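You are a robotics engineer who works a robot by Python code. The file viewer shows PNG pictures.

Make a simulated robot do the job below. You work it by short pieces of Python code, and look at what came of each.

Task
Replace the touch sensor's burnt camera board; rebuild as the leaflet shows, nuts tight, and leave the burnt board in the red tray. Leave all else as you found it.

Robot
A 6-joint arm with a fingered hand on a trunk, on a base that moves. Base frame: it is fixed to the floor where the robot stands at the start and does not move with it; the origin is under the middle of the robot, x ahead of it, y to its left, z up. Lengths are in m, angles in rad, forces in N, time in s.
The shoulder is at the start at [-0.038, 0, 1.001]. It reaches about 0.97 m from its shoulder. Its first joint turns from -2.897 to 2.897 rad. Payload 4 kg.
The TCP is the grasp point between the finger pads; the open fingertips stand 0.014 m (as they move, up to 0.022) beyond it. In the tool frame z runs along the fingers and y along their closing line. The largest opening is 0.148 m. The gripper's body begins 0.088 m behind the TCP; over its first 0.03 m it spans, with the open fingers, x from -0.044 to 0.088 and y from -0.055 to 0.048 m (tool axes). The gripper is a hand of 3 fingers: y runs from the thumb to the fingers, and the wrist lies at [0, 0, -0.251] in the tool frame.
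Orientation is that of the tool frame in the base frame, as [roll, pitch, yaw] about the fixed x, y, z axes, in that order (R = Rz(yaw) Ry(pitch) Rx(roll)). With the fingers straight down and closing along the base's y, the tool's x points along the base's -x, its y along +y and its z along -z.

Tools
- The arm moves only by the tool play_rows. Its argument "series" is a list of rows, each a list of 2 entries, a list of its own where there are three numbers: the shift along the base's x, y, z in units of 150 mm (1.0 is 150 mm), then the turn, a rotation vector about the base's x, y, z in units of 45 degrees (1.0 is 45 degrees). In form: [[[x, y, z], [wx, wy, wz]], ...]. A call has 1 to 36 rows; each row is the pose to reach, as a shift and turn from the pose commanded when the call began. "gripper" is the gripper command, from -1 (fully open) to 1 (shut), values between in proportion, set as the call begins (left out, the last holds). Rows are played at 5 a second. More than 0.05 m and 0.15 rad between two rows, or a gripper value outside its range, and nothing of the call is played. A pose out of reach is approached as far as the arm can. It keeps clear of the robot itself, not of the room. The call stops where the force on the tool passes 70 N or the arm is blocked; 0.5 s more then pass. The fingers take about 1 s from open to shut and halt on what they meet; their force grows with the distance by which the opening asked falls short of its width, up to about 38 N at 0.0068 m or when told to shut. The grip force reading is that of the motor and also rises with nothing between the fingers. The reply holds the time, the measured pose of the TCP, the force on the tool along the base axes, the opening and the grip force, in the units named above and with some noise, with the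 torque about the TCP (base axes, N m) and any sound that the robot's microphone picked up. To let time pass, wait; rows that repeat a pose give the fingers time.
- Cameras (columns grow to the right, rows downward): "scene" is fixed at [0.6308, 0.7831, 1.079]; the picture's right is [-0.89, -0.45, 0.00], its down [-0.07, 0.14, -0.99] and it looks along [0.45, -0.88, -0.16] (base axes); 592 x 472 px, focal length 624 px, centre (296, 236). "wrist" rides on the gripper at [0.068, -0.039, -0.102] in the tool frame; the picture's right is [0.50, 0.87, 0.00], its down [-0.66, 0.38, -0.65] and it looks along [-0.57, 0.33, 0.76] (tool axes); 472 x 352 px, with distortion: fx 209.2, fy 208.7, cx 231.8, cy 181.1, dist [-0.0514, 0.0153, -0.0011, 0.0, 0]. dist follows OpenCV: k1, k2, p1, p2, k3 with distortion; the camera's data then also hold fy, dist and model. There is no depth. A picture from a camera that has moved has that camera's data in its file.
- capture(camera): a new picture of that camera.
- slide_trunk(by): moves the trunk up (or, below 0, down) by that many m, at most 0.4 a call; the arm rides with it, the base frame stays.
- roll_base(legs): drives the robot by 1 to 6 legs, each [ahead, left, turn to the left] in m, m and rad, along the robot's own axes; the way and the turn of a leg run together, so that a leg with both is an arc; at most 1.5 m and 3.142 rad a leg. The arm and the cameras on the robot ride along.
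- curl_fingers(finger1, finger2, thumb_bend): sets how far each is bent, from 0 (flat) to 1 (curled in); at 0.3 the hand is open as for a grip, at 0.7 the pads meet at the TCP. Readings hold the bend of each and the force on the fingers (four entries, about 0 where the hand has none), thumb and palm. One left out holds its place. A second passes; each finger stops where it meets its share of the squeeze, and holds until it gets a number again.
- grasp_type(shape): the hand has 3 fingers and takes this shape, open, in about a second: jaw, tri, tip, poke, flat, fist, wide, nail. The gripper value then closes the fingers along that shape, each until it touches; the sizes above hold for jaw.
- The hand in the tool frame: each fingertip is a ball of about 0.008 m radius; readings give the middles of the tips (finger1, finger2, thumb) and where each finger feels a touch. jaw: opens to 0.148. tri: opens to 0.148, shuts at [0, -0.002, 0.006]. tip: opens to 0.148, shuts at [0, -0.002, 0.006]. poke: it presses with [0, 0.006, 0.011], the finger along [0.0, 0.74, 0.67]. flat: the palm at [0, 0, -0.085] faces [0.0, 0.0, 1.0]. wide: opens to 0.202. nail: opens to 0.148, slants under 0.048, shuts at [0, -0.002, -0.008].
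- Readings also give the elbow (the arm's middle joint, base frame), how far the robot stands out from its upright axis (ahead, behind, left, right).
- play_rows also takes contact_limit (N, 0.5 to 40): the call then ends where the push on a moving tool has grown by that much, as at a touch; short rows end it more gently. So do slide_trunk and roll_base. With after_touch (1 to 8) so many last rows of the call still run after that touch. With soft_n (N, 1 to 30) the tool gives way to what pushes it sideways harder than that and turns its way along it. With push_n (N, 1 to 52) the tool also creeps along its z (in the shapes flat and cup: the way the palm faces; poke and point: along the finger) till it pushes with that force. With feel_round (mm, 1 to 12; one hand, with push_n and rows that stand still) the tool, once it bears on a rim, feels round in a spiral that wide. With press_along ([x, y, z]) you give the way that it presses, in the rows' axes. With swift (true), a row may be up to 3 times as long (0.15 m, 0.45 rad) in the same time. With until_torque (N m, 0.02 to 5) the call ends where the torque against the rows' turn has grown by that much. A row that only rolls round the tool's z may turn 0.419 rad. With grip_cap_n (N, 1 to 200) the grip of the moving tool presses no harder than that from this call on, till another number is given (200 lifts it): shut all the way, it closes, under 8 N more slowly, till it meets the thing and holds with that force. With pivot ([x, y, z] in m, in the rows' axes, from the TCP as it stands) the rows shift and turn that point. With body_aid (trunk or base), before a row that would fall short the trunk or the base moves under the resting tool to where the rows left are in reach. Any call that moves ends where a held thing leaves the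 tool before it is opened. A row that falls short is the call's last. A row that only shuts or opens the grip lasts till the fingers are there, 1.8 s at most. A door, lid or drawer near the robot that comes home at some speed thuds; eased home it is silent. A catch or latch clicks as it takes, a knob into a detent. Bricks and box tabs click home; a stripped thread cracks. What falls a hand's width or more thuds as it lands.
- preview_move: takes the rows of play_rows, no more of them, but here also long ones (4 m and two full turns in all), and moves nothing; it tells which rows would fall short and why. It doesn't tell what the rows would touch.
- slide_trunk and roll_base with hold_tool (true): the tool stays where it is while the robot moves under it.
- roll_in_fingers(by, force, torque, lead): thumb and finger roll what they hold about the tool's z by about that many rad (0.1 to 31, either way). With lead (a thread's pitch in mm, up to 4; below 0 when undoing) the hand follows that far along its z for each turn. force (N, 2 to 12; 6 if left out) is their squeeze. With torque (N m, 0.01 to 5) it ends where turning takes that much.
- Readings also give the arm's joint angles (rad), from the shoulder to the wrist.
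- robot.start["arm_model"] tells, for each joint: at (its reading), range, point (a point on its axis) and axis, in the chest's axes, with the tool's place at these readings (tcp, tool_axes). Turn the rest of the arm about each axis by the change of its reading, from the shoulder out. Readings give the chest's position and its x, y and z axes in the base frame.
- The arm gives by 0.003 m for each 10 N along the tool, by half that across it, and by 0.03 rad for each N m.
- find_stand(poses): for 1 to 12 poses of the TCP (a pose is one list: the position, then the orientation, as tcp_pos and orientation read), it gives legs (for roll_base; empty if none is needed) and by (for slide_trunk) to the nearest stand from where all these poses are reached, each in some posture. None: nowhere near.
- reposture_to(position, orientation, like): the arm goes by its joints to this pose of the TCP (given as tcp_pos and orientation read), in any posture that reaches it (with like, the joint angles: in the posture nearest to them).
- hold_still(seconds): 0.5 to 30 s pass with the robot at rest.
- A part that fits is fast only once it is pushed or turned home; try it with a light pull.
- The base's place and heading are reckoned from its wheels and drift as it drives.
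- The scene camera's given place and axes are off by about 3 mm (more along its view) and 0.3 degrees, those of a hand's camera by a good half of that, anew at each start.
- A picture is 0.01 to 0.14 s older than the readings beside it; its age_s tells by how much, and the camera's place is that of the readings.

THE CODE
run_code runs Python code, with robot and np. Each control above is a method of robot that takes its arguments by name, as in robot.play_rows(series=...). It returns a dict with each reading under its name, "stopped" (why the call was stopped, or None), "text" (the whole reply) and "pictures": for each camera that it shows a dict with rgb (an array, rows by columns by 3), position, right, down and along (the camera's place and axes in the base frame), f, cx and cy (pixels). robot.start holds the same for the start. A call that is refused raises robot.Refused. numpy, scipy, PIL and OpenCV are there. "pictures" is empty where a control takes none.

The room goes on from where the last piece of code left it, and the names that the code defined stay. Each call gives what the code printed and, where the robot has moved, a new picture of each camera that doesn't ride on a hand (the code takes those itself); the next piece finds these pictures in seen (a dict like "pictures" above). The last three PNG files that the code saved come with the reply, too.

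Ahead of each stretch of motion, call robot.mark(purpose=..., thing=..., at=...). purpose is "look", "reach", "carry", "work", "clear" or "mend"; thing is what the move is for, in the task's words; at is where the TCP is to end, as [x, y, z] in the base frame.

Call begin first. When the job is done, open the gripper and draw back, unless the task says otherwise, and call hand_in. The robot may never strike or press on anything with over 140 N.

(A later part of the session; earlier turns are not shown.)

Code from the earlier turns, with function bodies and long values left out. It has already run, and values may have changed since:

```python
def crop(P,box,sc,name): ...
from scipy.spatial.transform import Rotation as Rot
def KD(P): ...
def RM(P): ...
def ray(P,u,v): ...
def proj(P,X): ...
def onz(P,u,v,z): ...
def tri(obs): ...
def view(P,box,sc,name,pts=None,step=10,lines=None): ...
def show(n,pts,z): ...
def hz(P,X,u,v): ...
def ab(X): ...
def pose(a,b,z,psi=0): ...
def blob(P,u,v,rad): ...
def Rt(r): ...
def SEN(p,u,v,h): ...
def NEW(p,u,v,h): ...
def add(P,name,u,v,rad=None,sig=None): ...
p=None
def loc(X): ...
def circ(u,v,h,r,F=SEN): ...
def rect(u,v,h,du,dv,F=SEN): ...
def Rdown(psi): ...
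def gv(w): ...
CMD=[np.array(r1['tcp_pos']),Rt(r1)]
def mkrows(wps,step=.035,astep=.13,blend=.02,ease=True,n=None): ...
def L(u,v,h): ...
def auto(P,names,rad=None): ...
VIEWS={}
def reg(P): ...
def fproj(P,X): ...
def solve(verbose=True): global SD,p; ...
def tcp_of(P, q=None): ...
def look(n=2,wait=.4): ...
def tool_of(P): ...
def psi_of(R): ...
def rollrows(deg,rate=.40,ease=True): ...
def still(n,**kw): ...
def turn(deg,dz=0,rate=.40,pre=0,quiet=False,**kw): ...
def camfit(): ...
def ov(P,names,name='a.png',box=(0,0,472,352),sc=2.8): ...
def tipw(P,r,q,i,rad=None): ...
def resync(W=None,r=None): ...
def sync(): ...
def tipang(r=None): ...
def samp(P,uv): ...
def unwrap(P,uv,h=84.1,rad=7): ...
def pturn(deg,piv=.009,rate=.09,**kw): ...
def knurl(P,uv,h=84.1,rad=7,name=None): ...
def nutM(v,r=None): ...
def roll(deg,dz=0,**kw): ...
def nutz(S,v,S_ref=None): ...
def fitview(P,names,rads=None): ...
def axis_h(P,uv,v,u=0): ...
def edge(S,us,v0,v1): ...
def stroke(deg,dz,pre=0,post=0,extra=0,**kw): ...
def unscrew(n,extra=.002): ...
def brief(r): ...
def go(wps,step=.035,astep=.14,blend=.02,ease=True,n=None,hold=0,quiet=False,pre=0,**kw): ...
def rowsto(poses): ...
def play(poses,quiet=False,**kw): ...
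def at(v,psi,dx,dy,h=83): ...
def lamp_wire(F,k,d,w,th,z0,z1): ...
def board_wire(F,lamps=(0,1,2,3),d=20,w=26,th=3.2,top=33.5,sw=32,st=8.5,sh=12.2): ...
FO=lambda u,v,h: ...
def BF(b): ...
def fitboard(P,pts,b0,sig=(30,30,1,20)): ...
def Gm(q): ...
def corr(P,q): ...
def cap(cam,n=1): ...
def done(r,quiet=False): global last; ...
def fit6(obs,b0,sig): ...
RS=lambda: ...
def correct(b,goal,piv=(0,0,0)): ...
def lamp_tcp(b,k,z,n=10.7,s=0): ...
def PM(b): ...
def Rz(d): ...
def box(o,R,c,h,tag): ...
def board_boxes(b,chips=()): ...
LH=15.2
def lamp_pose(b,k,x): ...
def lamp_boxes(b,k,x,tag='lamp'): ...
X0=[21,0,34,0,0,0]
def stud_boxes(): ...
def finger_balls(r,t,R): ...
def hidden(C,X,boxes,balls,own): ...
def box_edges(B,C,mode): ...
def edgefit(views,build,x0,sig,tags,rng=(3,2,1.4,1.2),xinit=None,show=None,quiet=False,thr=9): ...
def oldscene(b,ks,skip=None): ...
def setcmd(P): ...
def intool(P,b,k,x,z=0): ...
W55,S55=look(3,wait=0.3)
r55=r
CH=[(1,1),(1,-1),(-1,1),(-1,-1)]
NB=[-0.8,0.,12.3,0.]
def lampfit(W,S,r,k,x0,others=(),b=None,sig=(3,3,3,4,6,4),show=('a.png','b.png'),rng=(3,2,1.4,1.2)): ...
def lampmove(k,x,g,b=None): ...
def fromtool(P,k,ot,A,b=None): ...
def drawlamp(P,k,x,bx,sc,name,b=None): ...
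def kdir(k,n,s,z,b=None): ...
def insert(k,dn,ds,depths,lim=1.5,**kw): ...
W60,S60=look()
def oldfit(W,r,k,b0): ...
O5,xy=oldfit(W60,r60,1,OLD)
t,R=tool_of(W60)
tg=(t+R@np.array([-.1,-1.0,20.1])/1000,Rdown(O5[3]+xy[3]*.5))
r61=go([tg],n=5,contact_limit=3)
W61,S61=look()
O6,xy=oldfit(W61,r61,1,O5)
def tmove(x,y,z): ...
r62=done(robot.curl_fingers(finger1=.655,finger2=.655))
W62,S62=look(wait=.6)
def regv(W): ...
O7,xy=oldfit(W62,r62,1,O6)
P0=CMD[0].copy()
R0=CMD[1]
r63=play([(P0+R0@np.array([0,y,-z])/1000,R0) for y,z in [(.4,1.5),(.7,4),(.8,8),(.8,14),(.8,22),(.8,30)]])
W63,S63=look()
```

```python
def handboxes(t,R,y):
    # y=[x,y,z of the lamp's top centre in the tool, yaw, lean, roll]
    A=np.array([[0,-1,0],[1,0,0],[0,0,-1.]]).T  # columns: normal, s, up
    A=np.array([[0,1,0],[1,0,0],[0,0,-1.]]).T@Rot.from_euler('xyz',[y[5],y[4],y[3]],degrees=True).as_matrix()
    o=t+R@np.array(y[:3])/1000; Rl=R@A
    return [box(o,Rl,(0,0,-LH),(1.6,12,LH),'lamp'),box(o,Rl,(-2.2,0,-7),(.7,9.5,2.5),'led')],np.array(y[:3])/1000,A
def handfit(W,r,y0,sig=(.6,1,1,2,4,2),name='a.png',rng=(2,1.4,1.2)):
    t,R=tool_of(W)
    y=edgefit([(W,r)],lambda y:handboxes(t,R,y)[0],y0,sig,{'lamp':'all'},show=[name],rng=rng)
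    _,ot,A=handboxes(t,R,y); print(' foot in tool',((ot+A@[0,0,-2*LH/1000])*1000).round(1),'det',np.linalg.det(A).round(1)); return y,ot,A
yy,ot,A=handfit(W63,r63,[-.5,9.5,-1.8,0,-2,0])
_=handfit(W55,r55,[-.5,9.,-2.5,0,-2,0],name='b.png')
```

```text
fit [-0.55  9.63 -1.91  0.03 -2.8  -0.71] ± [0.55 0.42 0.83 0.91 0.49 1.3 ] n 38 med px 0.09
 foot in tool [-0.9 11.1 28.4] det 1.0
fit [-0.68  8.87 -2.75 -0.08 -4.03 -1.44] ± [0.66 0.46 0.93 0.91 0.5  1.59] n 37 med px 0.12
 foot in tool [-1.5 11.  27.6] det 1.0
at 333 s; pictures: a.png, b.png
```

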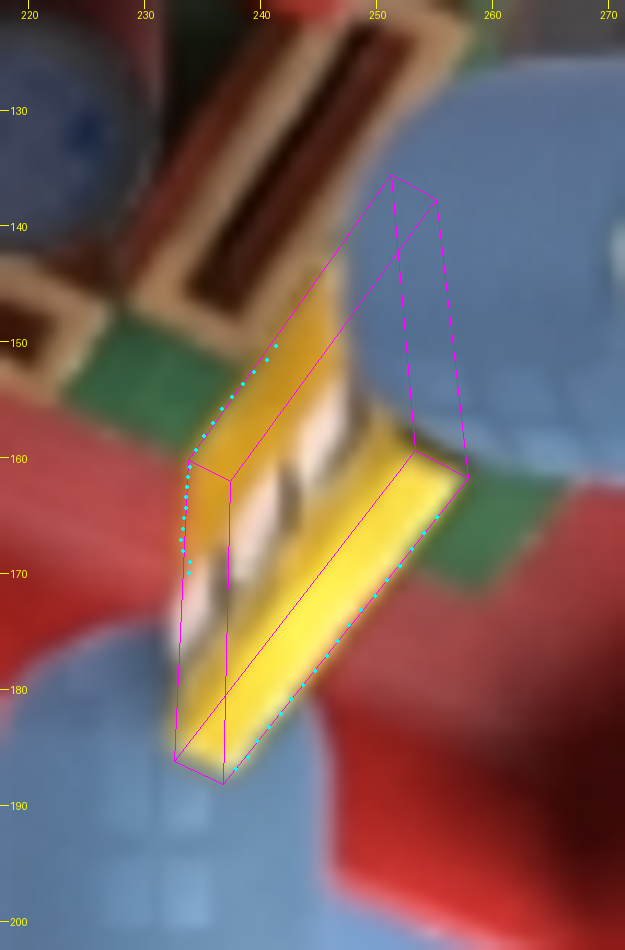

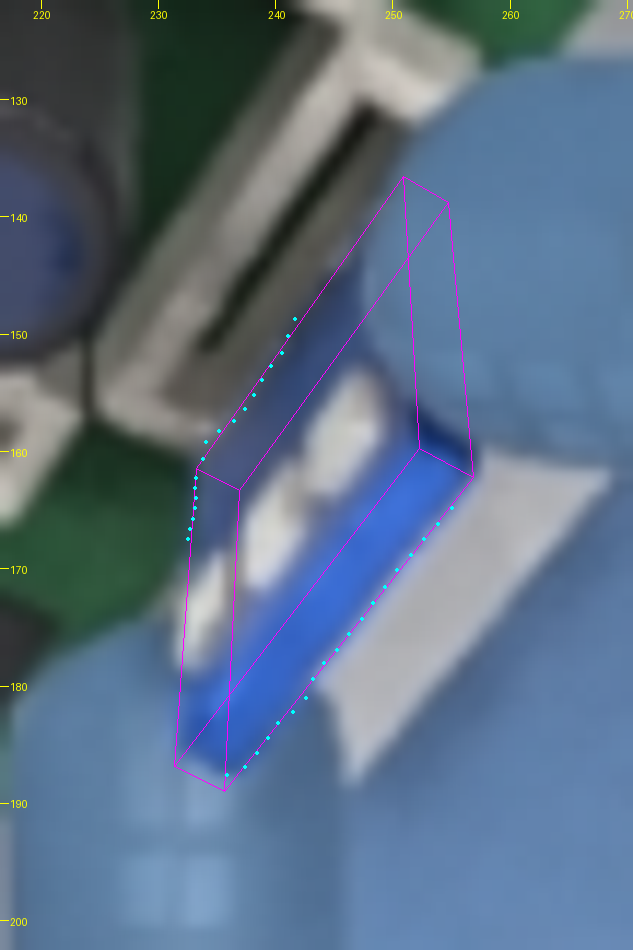

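```python
def tool_for(k,g,ot,A,b=None):
    b=NB if b is None else b
    o,Rl=lamp_pose(b,k,g); R=Rl@A.T; return o-R@ot,R
ot=np.array([-.55,9.6,-1.9])/1000; _,_,A=handboxes(np.zeros(3),np.eye(3),[0,0,0,0,-2.8,0])
hov=tool_for(1,[21,0,48,0,-.5,0],ot,A); lh=loc(hov[0]); l0=loc(CMD[0]); print(lh,psi_of(hov[1]))
wps=[(L(l0[0],l0[1],95),CMD[1]),(L(-40,-150,122),Rdown(1)),(L(lh[0],lh[1],122),hov[1]),(L(lh[0],lh[1],75),hov[1]),hov]
pv=robot.preview_move(series=mkrows(wps,.03,.14,.015,True,None)); print(pv['text'][:300])
r64=go(wps,step=.03,blend=.015)
W64,S64=look()
view(W64,(0,0,472,352),2,'b.png',step=0)
view(S64,(290,260,410,360),8,'a.png')
```

```text
[-1.35   11.3315 58.7868] 0.0
every row is in reach
fingertips at the last pose, as now bent (base frame): [[0.949, 0.023, 0.853], [0.984, 0.015, 0.853], [0.937, -0.096, 0.875]]
t 336.5 loc [-1.2 10.9 59.3] psi 0.2 tilt [-1.01 -2.44] F [-0.3, -0.5, 0.0]  M [-0.01, 0.0, -0.01] w 0.1064 gf 3.7 ff [3.2, 3.4, 0.0] stop None
    bend: [0.63, 0.62, 0.16]
    fingertips: [[0.0169, 0.0092, 0.0064], [-0.0193, 0.011, 0.0067], [0.0, -0.1091, -0.0099]]
    touch: [[0.0108, 0.0098, 0.0074], [-0.0128, 0.0104, 0.0064], -]
at 336 s; pictures: scene, b.png, a.png
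```

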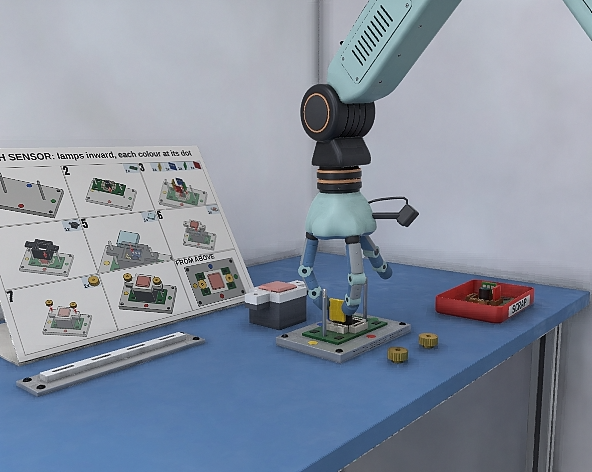

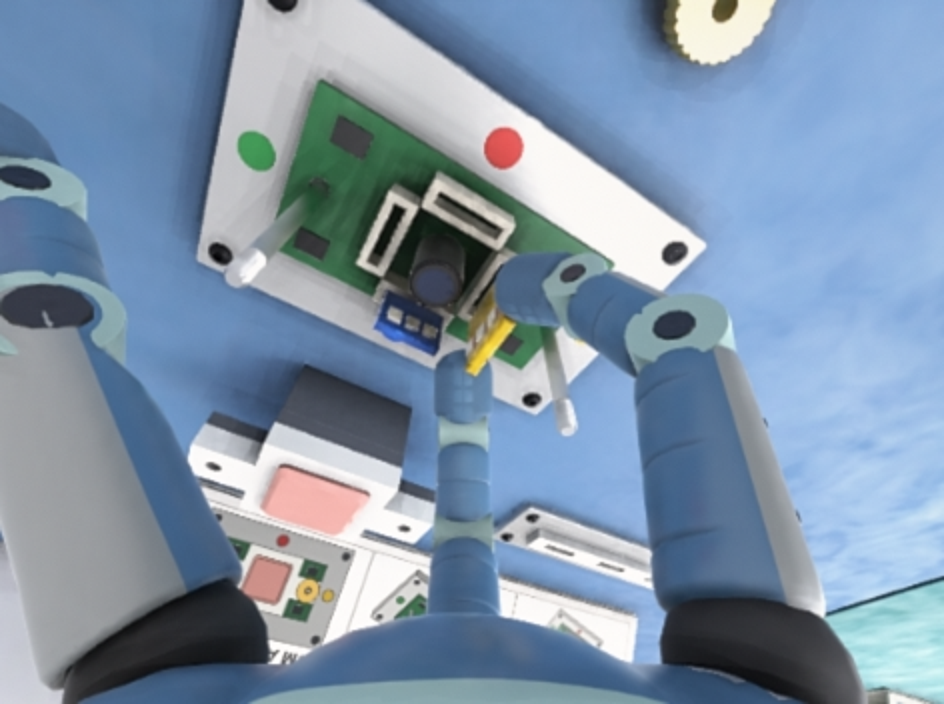

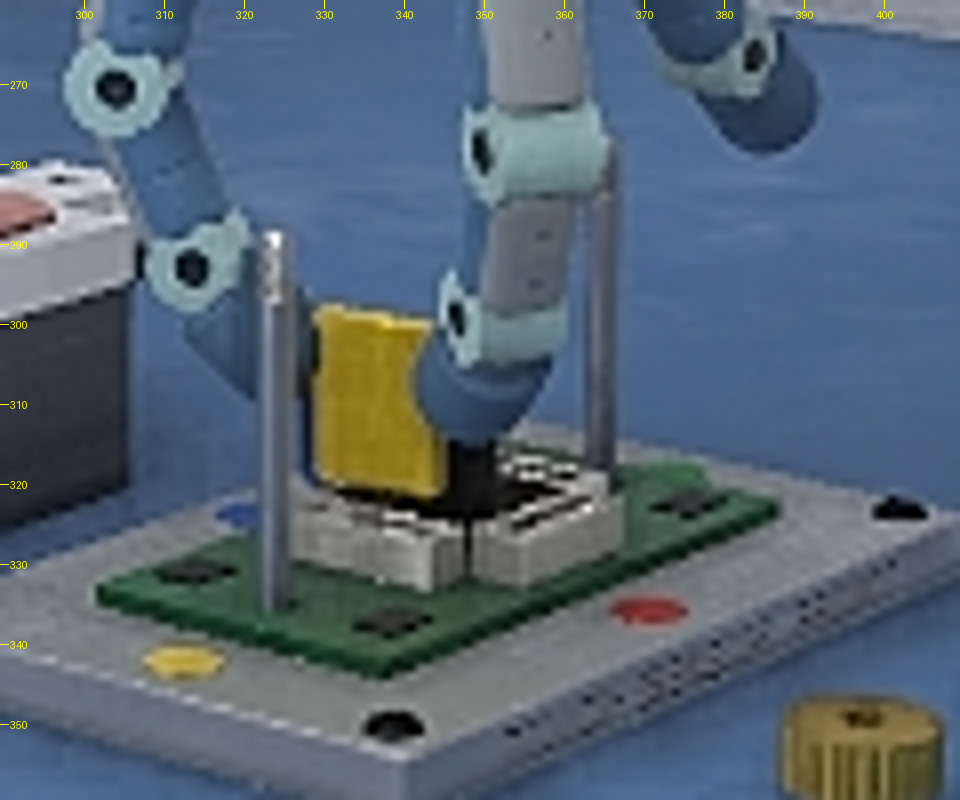

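```python
t,R=fitview(W64,['red','grn','sNL','sFR','sFL'])
def newscene(b,ks): return board_boxes(list(b),CH)+stud_boxes()+sum([lamp_boxes(list(b),j,X0,'other') for j in ks],[])
def boardfit(W,r,ks,held=None,name=None):
    t,R=tool_of(W); ex=[]
    if held is not None:
        ex=handboxes(t,R,held)[0]
        for B in ex: B['tag']='x'
    return list(edgefit([(W,r)],lambda x:newscene(x,ks)+ex,list(NB),[2,2,.05,2],{'pcb':'top','sock':'all','slot':'all','chip':'all'},show=[name] if name else None))
bW=boardfit(W64,r64,[0],yy)
yy,ot,A=handfit(W64,r64,[-.5,9.5,-1.8,0,-2.8,0],name='c.png')
x64=fromtool(W64,1,ot,A)
xs=lampfit(W64,S64,r64,1,x64,others=[0],sig=(1,1,1,1,2,1),rng=(2,1.4,1.2))
```

```text
view [-1.7 10.9 60.2] psi 0.1 d [ 0.65 -0.72 -0.12 -0.01 -0.01 -0.05] res [ 0.1  0.1  0.1 -0.1 -0.2  0.2 -0.1 -0.1  0.1 -0.1]
fit [-0.72 -0.36 13.02 -0.23] ± [0.1  0.04 0.16 0.09] n 485 med px 0.38
fit [-0.5   9.66 -1.81  0.56 -2.35 -0.67] ± [0.55 0.41 0.83 0.96 0.61 1.35] n 38 med px 0.09
 foot in tool [-0.8 10.9 28.6] det 1.0
lamp [20.61  0.43 49.32  0.7   0.2  -0.45] foot [20.5   0.19 18.92]
fit [21.02 -0.51 48.39  1.63  0.99  1.05] ± [0.13 0.61 0.17 1.   0.56 1.29] n 90 med px 0.18
 bottom at s=-12: [ 20.8 -12.   17.8]
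 bottom at s=0: [20.5  0.  18. ]
 bottom at s=12: [20.1 12.  18.2]
at 336 s; pictures: c.png, a.png, b.png
```

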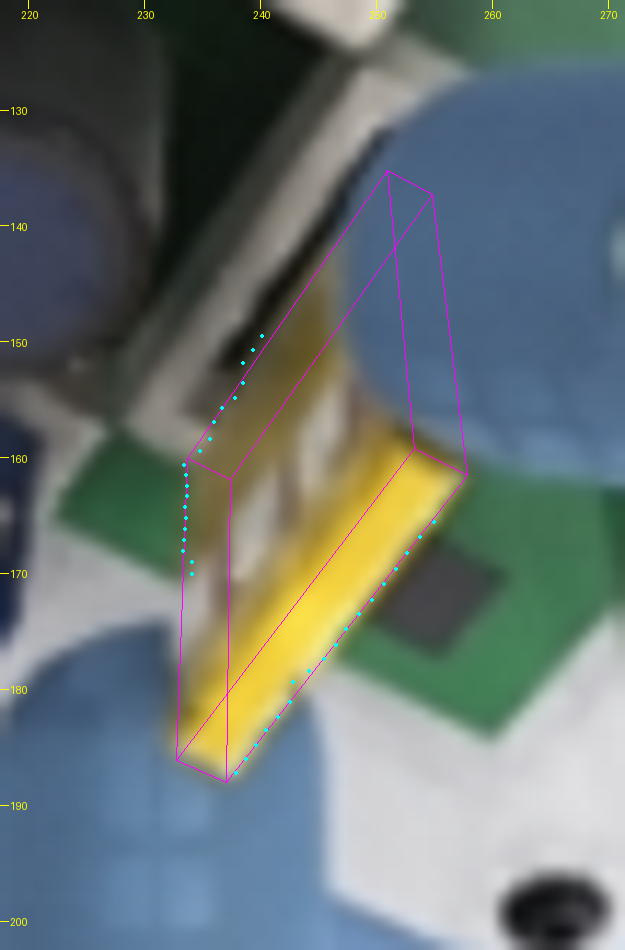

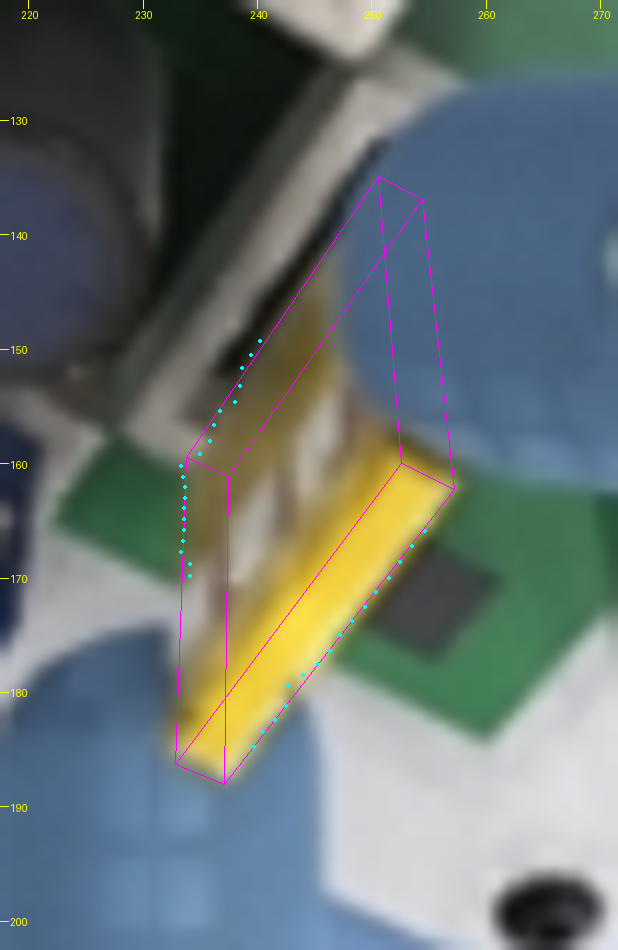

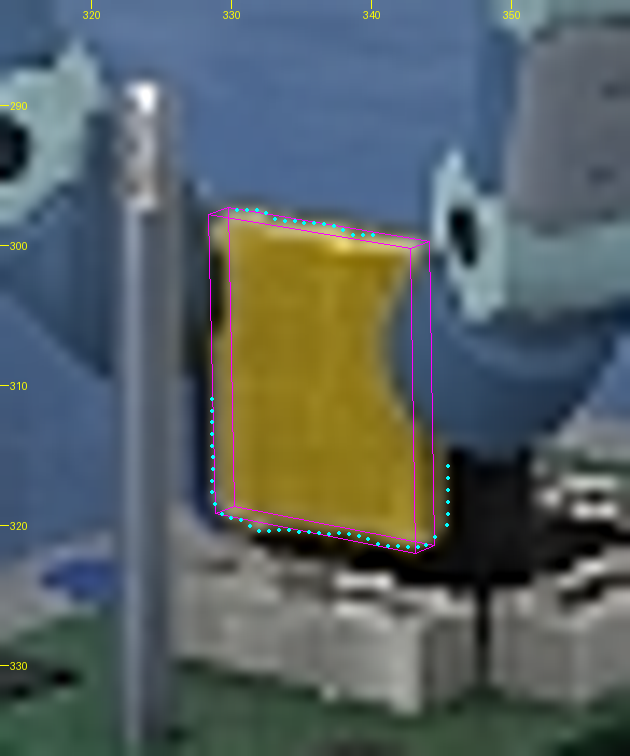

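```python
robot.mark(purpose='work',thing='yellow lamp board',at=[float(a) for a in CMD[0]+kdir(1,0,0,-15)])
r65=insert(1,.2,0,[1.5,3.2,4.6,5.6,6.5,7.5,8.7,10.2,11.8,13.2,14.3,15.1,15.7],lim=2)
W65,S65=look()
t,R=fitview(W65,['red','grn','sNL','sFR','sFL'])
x65=fromtool(W65,1,ot,A)
drawlamp(W65,1,x65,(215,115,275,195),12,'a.png')
drawlamp(S65,1,x65,(315,285,360,340),18,'b.png')
```

```text
t 339.3 loc [-0.9 10.2 44.7] psi 0.1 tilt [-0.96 -2.45] F [0.9, 0.1, 0.9]  M [-0.04, -0.02, 0.02] w 0.1064 gf 3.5 ff [3.6, 3.6, 0.0] stop None
    bend: [0.63, 0.62, 0.16]
    fingertips: [[0.0169, 0.0092, 0.0064], [-0.0193, 0.011, 0.0067], [0.0, -0.1091, -0.0099]]
    touch: [[0.0108, 0.0107, 0.0068], [-0.0129, 0.0109, 0.0064], -]
view [-1.   9.5 45.3] psi 0.1 d [-0.26 -0.53 -0.23  0.    0.   -0.08] res [ 0.2 -0.1  0.1 -0.1 -0.3  0.4 -0.2 -0.2  0.1  0.1]
lamp [19.28 -0.25 34.39  0.69  0.31 -0.33] foot [19.12 -0.43  3.99]
at 339 s; pictures: scene, a.png, b.png
```

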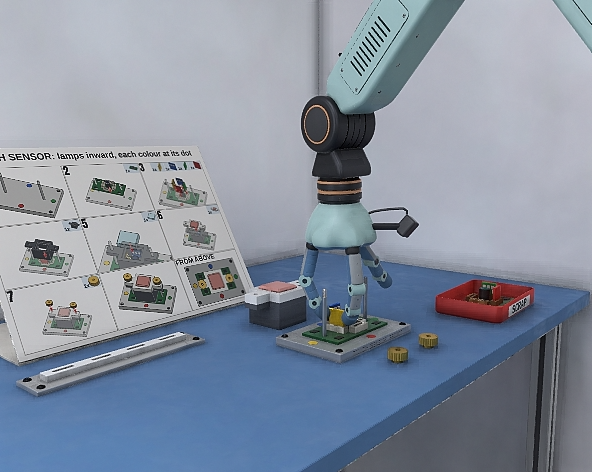

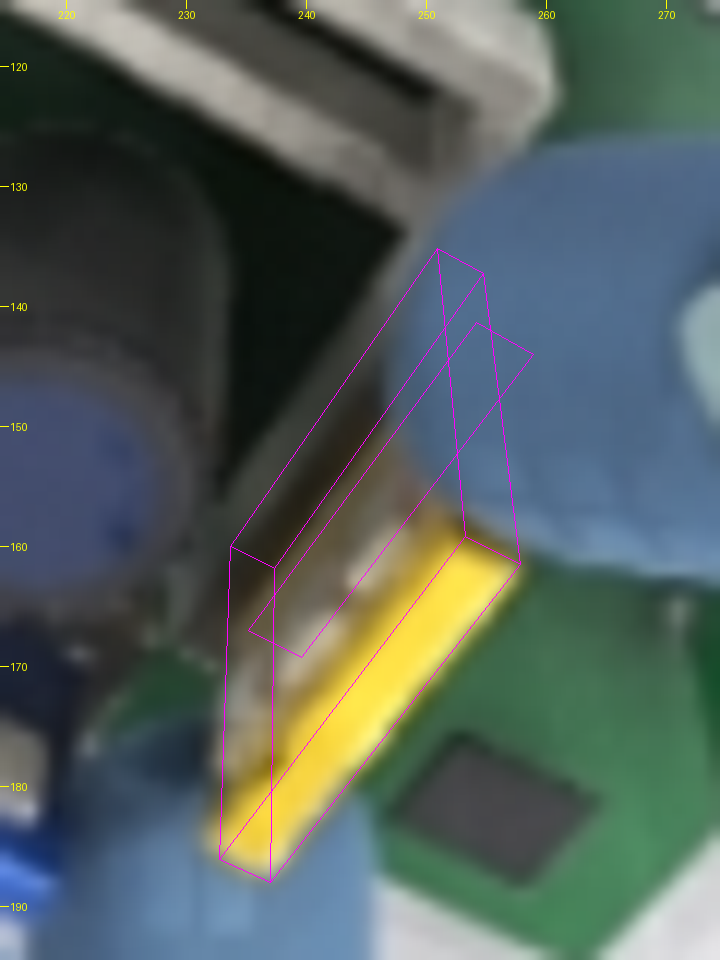

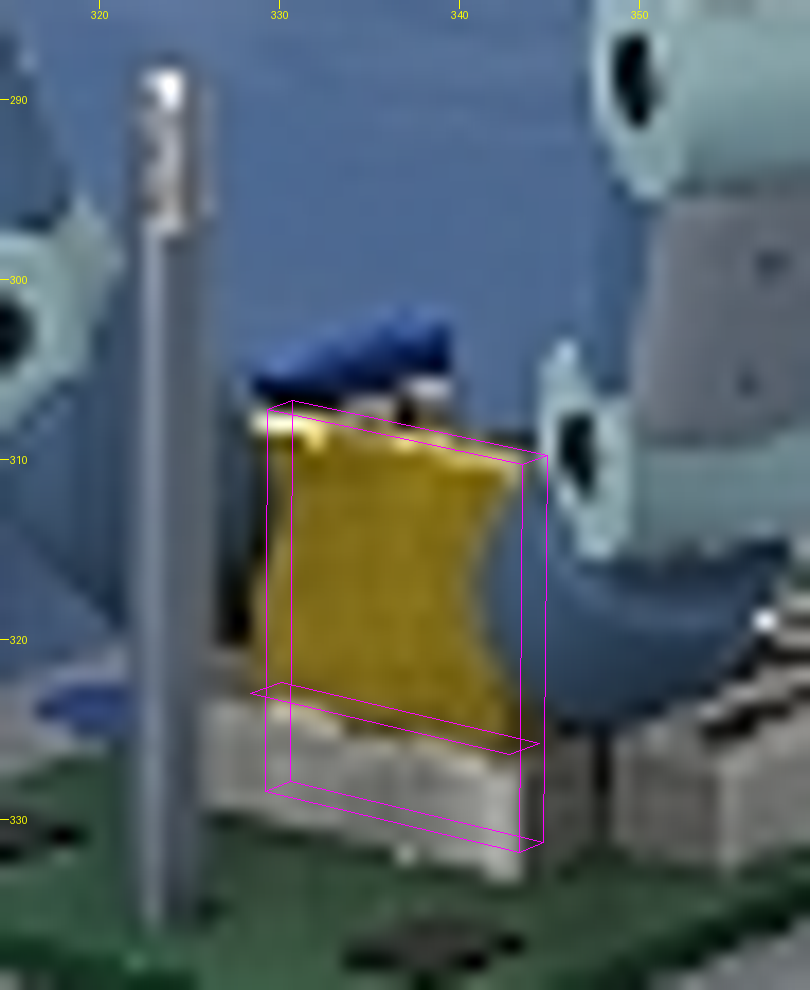

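```python
r66=insert(1,1.0,0,[.5,1.0,1.5,1.5,1.5],lim=3.5)
W66,S66=look()
t,R=fitview(W66,['red','grn','sNL','sFR','sFL'])
x66=fromtool(W66,1,ot,A)
drawlamp(W66,1,x66,(215,115,275,195),12,'a.png')
drawlamp(S66,1,x66,(315,285,360,340),18,'b.png')
```

```text
t 340.4 loc [-0.4 11.3 43.4] psi 0.2 tilt [-0.96 -2.45] F [0.0, -0.1, 2.5] [-0.15, -0.1, 3.08] M [0.09, 0.0, 0.0] w 0.1067 gf 4.3 ff [4.3, 4.2, 0.1] stop None
    bend: [0.63, 0.63, 0.16]
    fingertips: [[0.0166, 0.0103, 0.0059], [-0.0193, 0.011, 0.0067], [0.0, -0.1091, -0.0099]]
    touch: [[0.0109, 0.0095, 0.0056], [-0.0127, 0.01, 0.0078], -]
view [-1. 11. 44.] psi 0.1 d [ 0.68 -0.03  0.14  0.01 -0.01 -0.02] res [-0.  -0.1  0.1 -0.  -0.2  0.3 -0.1 -0.1  0.2  0. ]
lamp [20.78 -0.34 33.06  0.63  0.26 -0.48] foot [20.64 -0.59  2.66]
at 340 s; pictures: scene, a.png, b.png
```

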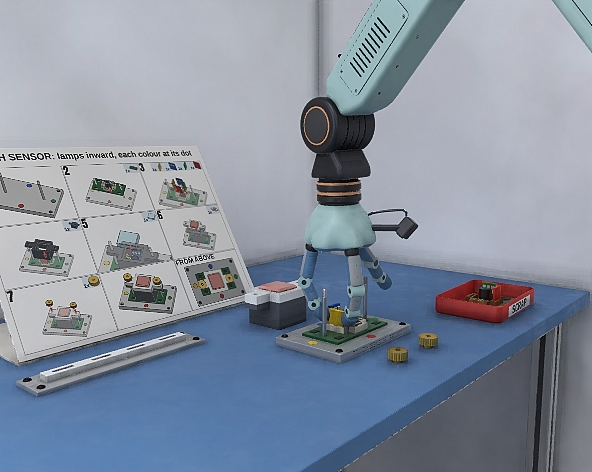

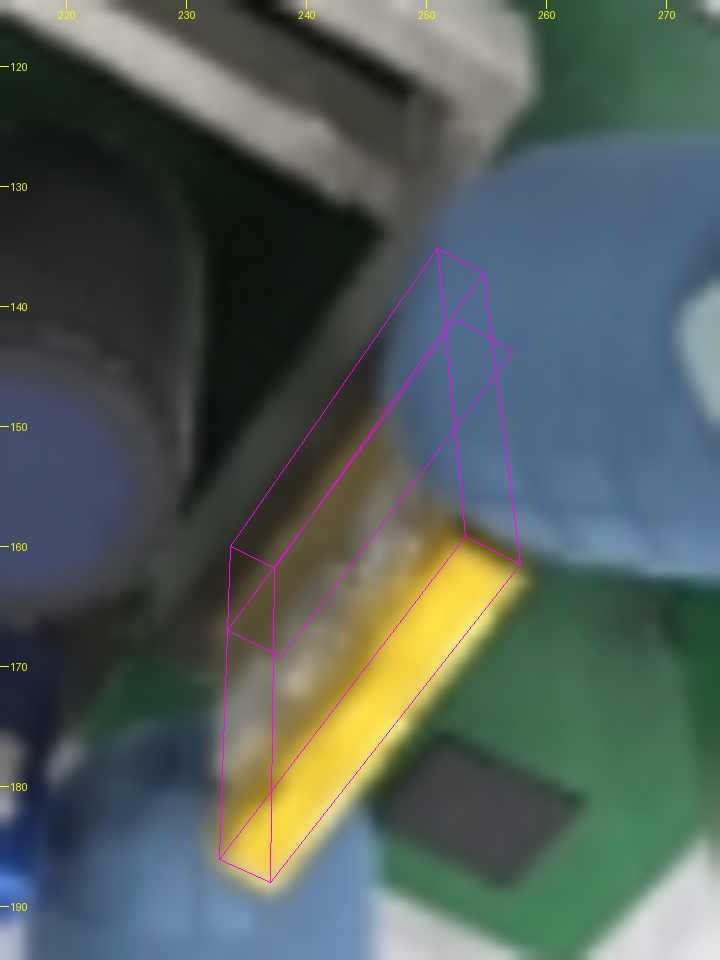

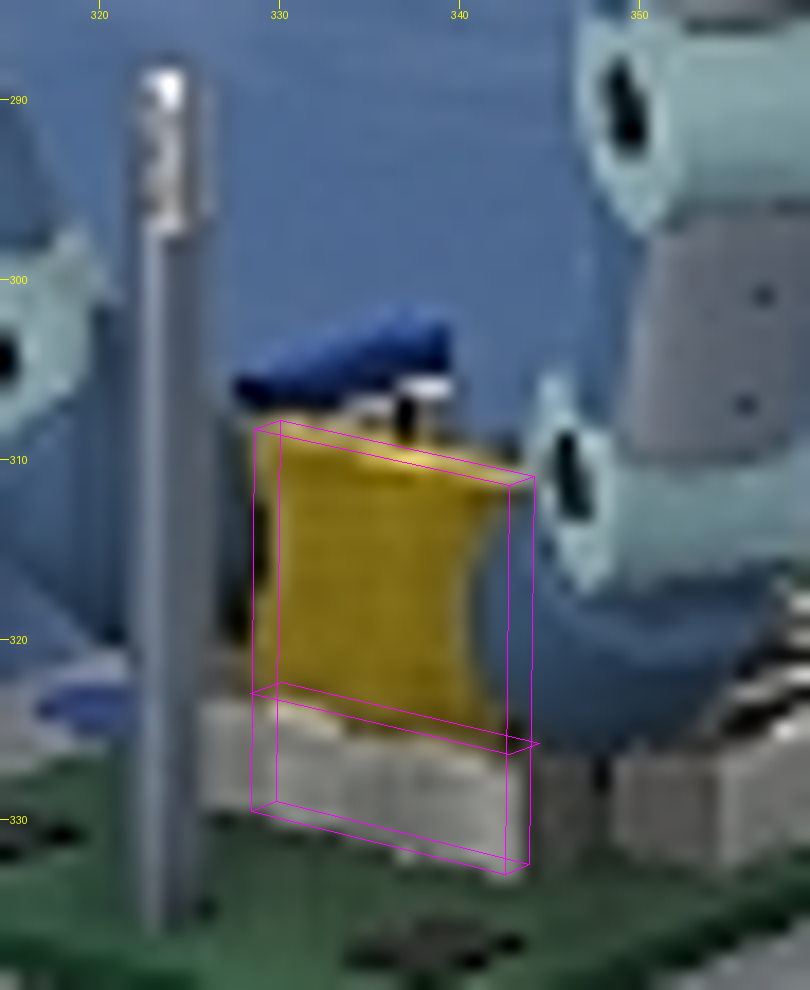

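```python
LEFT=[2,3]; OLD=[-77.4,-280.8,5.5,2.4]
robot.mark(purpose='clear',thing='yellow lamp board',at=[float(a) for a in L(-1,11,108)])
done(robot.curl_fingers(finger1=.595,finger2=.595))
setcmd(W66)
hov=lamp_tcp(OLD,3,52); lh=loc(hov[0])
robot.mark(purpose='reach',thing='green lamp board',at=[float(a) for a in lamp_tcp(OLD,3,31)[0]])
wps=[(L(-1,11.5,70),CMD[1]),(L(-1,11.5,110),Rdown(0)),(L(-20,-90,116),Rdown(-65)),(L(-55,-210,108),Rdown(-135)),(L(lh[0],lh[1],85),hov[1]),hov]
rows=mkrows(wps,.035,.14,.02,True,None); print(len(rows))
pv=robot.preview_move(series=rows); print(pv['text'][:300])
r67=go(wps)
W67,S67=look(); regv(W67)
view(S67,(290,270,410,370),8,'c.png')
O8,xg=oldfit(W67,r67,3,OLD)
```

```text
t 341.7 loc [-0.3 10.7 43.2] psi 0.2 tilt [-0.96 -2.45] F [0.2, -0.3, 0.0] [0.25, 0.18, 1.05] M [0.01, 0.0, -0.01] w 0.1105 gf 0.0 ff [0.1, 0.1, 0.1] stop None
    bend: [0.6, 0.59, 0.16]
    fingertips: [[0.0215, 0.0129, 0.0069], [-0.0238, 0.0139, 0.0067], [0.0, -0.1091, -0.0099]]
31
every row is in reach
fingertips at the last pose, as now bent (base frame): [[0.835, -0.282, 0.851], [0.79, -0.273, 0.85], [0.839, -0.158, 0.867]]
t 348.2 loc [ -76.7 -293.7   56.5] psi -177.7 tilt [0.15 0.18] F [-0.7, 0.1, -0.2]  M [-0.01, -0.01, 0.03] w 0.1118 gf 0.1 ff [0.0, 0.0, 0.0] stop None
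    bend: [0.59, 0.59, 0.17]
    fingertips: [[0.0236, 0.0135, 0.0063], [-0.0246, 0.0137, 0.0058], [0.0, -0.1091, -0.0099]]
fit [ -77.99 -281.37    5.53    2.67] ± [0.09 0.04 0.15 0.09] n 539 med px 0.41
fit [19.16  0.23 33.96 -2.23 -5.16  0.02] ± [0.16 0.47 0.3  0.73 1.13 0.3 ] n 38 med px 0.22
lamp point in tool [ 1.1  7.5 16.5] normal [-0.033  0.995 -0.093] up [ 0.003 -0.093 -0.996]
at 348 s; pictures: scene, c.png, a.png, b.png
```

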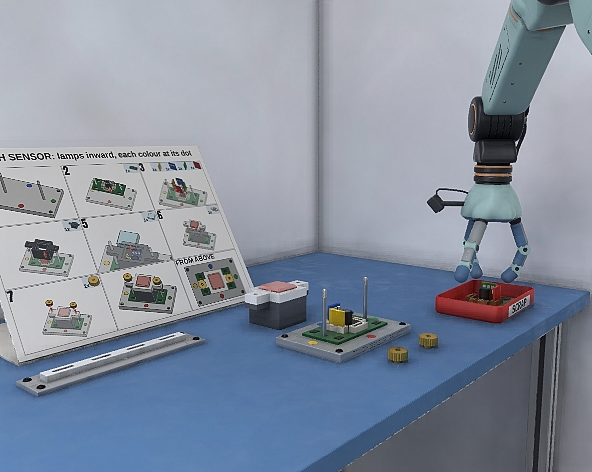

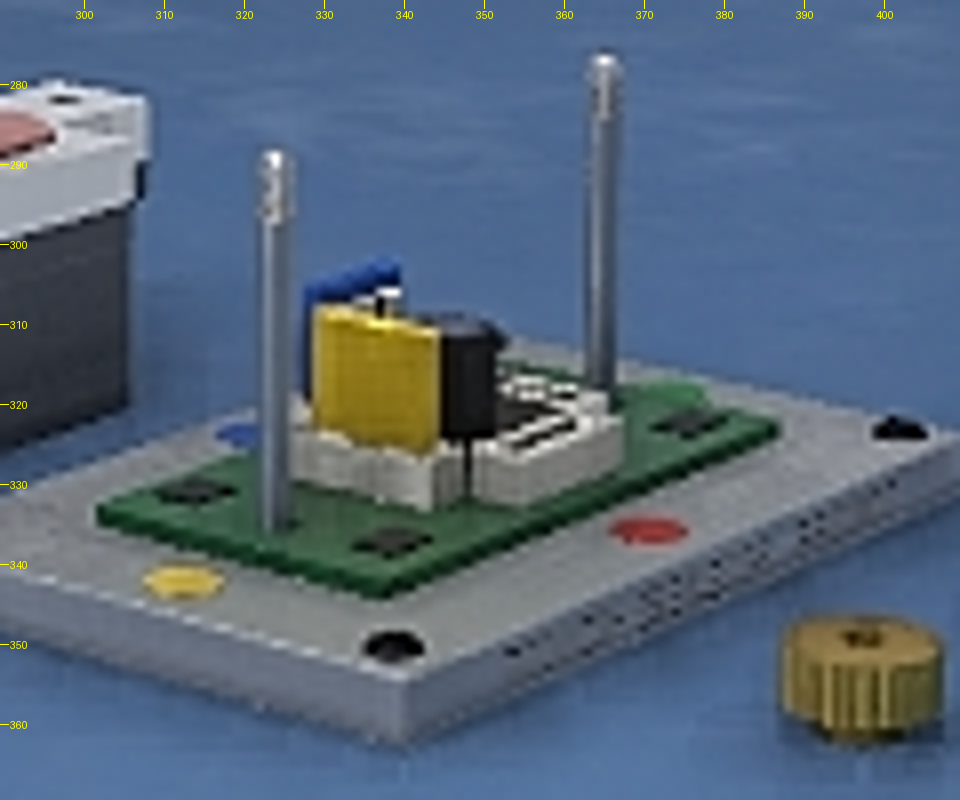

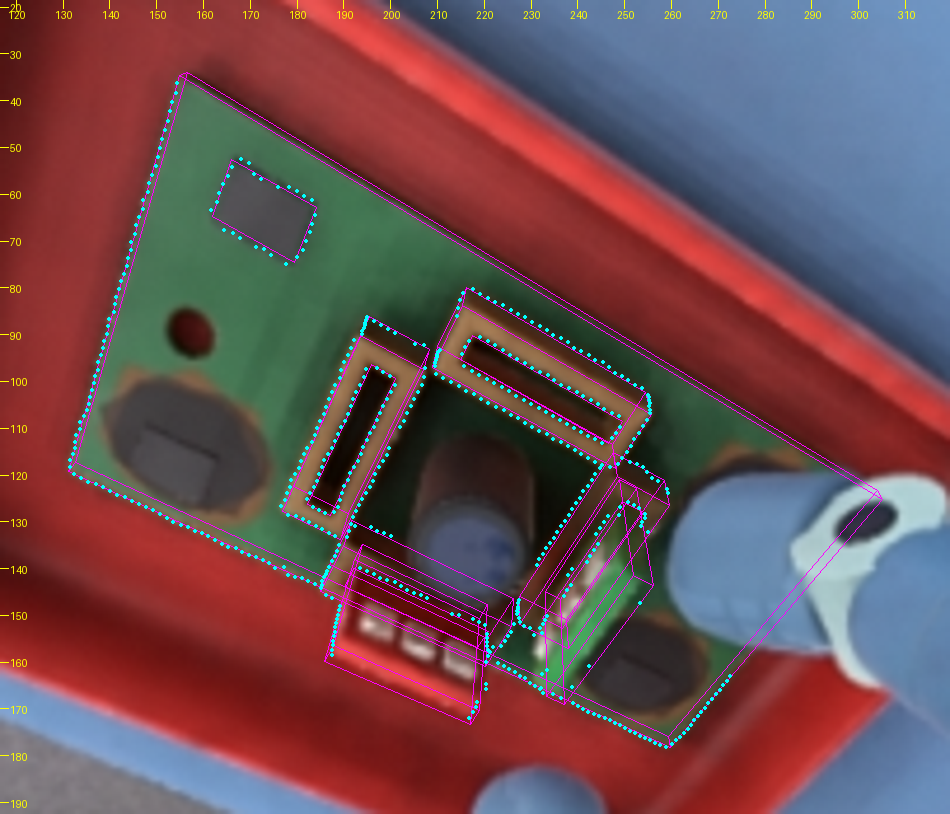

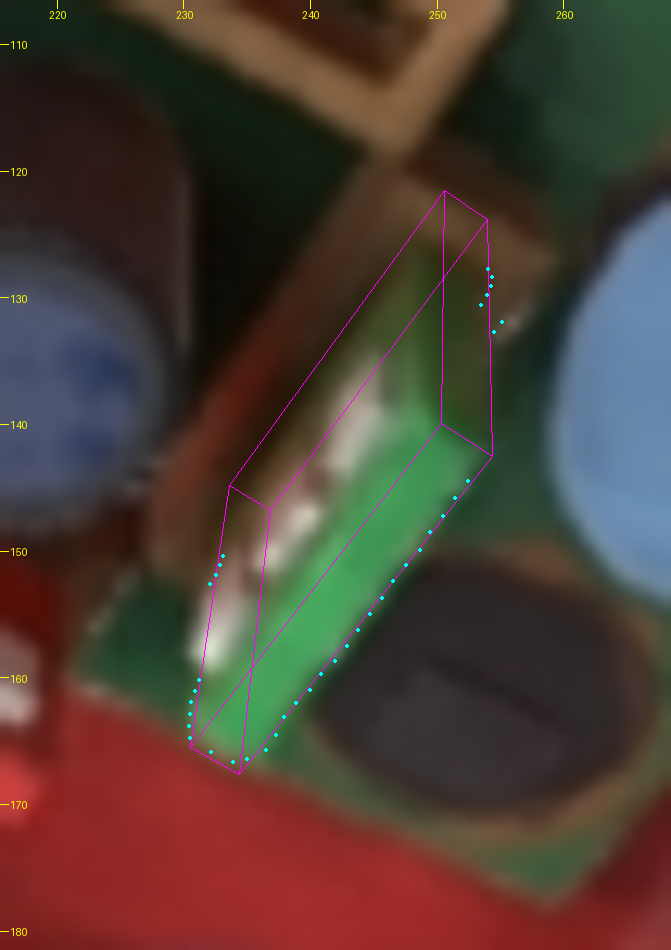

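```python
setcmd(W67)
t,R=tool_of(W67)
tg=(t+R@np.array([1.3,-2.2,19.5])/1000,Rdown(-180+O8[3]-.7))
r68=go([tg],n=5,contact_limit=3)
W68,S68=look(); regv(W68)
def oldfit(W,r,k,b0,x0=X0):
    b=edgefit([(W,r)],lambda x:oldscene(list(x),LEFT),list(b0),[3,3,1.5,2],{'pcb':'top','sock':'all','slot':'all','chip':'all'},show=['a.png'],rng=(3.5,2,1.4,1.2))
    x=edgefit([(W,r)],lambda x:lamp_boxes(b,k,x)+oldscene(list(b),LEFT,k),x0,[1,.5,.3,1.,1.5,.3],{'lamp':'all'},show=['b.png'],rng=(2,1.4,1.2))
    intool(W,b,k,x); return list(b),x
O9,xg=oldfit(W68,r68,3,O8,[19,0,34,0,-4,0])
```

```text
t 349.6 loc [ -74.6 -290.4   36.8] psi -177.7 tilt [0.27 0.15] F [-1.3, 0.0, 0.7]  M [0.0, 0.01, 0.01] w 0.1118 gf 0.0 ff [0.1, 0.0, 0.0] stop None
    bend: [0.59, 0.59, 0.17]
    fingertips: [[0.0236, 0.0135, 0.0063], [-0.0246, 0.0137, 0.0058], [0.0, -0.1091, -0.0099]]
fit [ -77.76 -281.58    6.2     2.52] ± [0.1  0.04 0.14 0.09] n 457 med px 0.38
fit [19.3   1.09 34.   -0.78 -4.86  0.01] ± [0.18 0.38 0.29 0.76 1.4  0.3 ] n 38 med px 0.19
lamp point in tool [-0.5 10.  -2.2] normal [-0.009  0.996 -0.088] up [ 0.001 -0.088 -0.996]
at 350 s; pictures: scene, a.png, b.png
```

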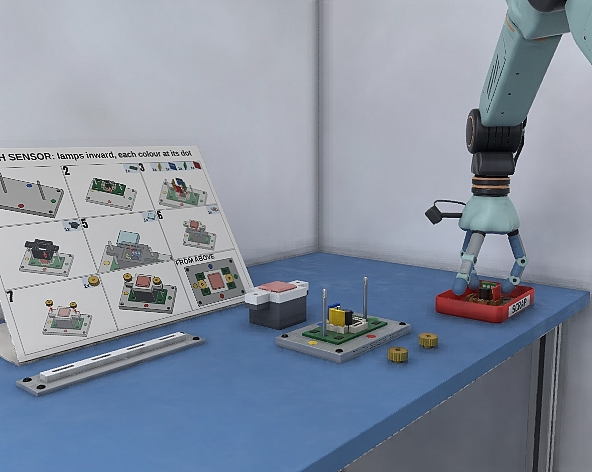

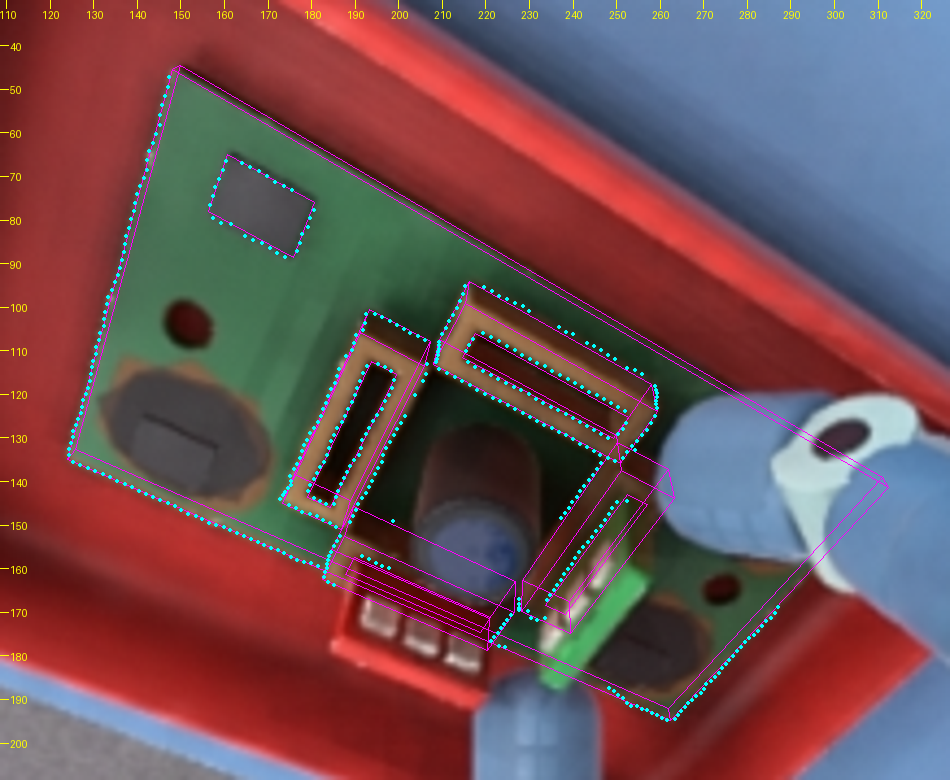

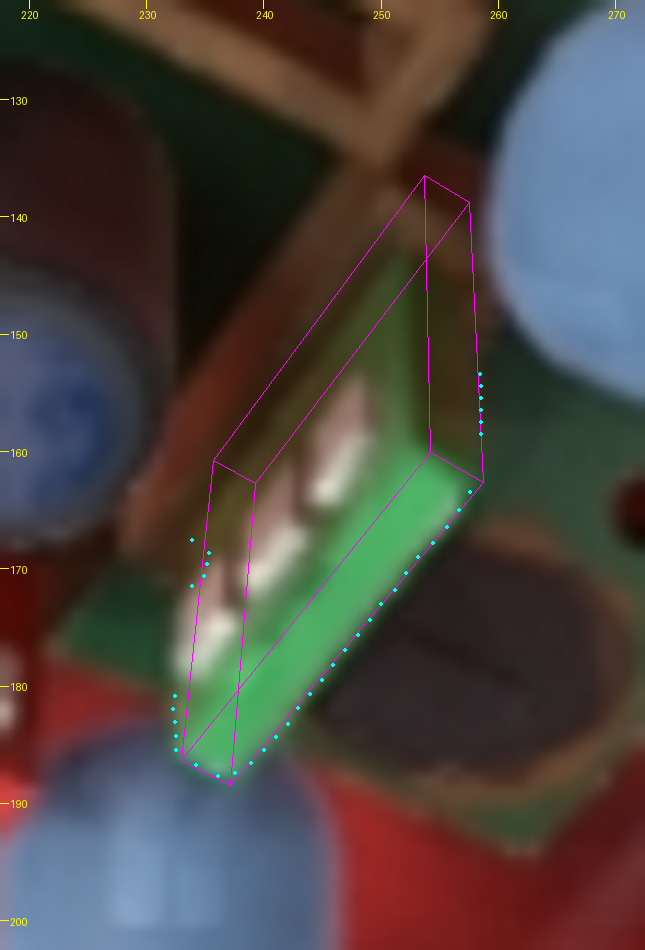

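```python
r69=done(robot.curl_fingers(finger1=.655,finger2=.655))
if min(r69['finger forces'][:2])>.6:
    robot.mark(purpose='carry',thing='green lamp board',at=[float(a) for a in lamp_tcp(NB,3,31)[0]])
    P0=CMD[0].copy(); R0=CMD[1]
    r70=play([(P0+R0@np.array([0,y,-z])/1000,R0) for y,z in [(0,0),(.5,.3),(1.2,1.5),(1.7,4),(1.7,8),(1.7,14),(1.7,22),(1.7,30)]])
    W70,S70=look(); regv(W70)
    yg,ot,A=handfit(W70,r70,[-.5,9.5,-2,0,-2.5,0])
    view(W70,(200,105,290,200),10,'c.png')
    view(S70,(440,240,540,330),9,'b.png')
```

```text
t 350.9 loc [ -74.6 -290.5   37. ] psi -177.7 tilt [0.24 0.04] F [0.0, -0.8, 1.2] [0.11, 0.05, 0.1] M [-0.05, -0.01, 0.0] w 0.1067 gf 1.8 ff [1.6, 1.6, 0.0] stop None
    bend: [0.63, 0.62, 0.17]
    fingertips: [[0.0178, 0.0097, 0.0067], [-0.0193, 0.0099, 0.0072], [0.0, -0.1091, -0.0099]]
    touch: [[0.011, 0.0101, 0.0069], [-0.0122, 0.01, 0.0073], -]
t 352.9 loc [ -74.5 -290.1   66.3] psi -177.7 tilt [0.24 0.04] F [0.7, -0.2, 1.0]  M [-0.02, 0.03, -0.03] w 0.1065 gf 3.2 ff [3.5, 3.4, 0.1] stop None
    bend: [0.63, 0.63, 0.17]
    fingertips: [[0.0178, 0.0097, 0.0067], [-0.0193, 0.0099, 0.0072], [0.0, -0.1091, -0.0099]]
    touch: [[0.0123, 0.0101, 0.0069], [-0.0121, 0.0102, 0.0071], -]
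fit [-0.42  9.33 -1.55 -0.67 -3.41 -2.29] ± [0.59 0.52 1.05 0.97 0.47 1.66] n 39 med px 0.11
 foot in tool [-1.7 11.1 28.8] det 1.0
at 353 s; pictures: scene, a.png, c.png, b.png
```

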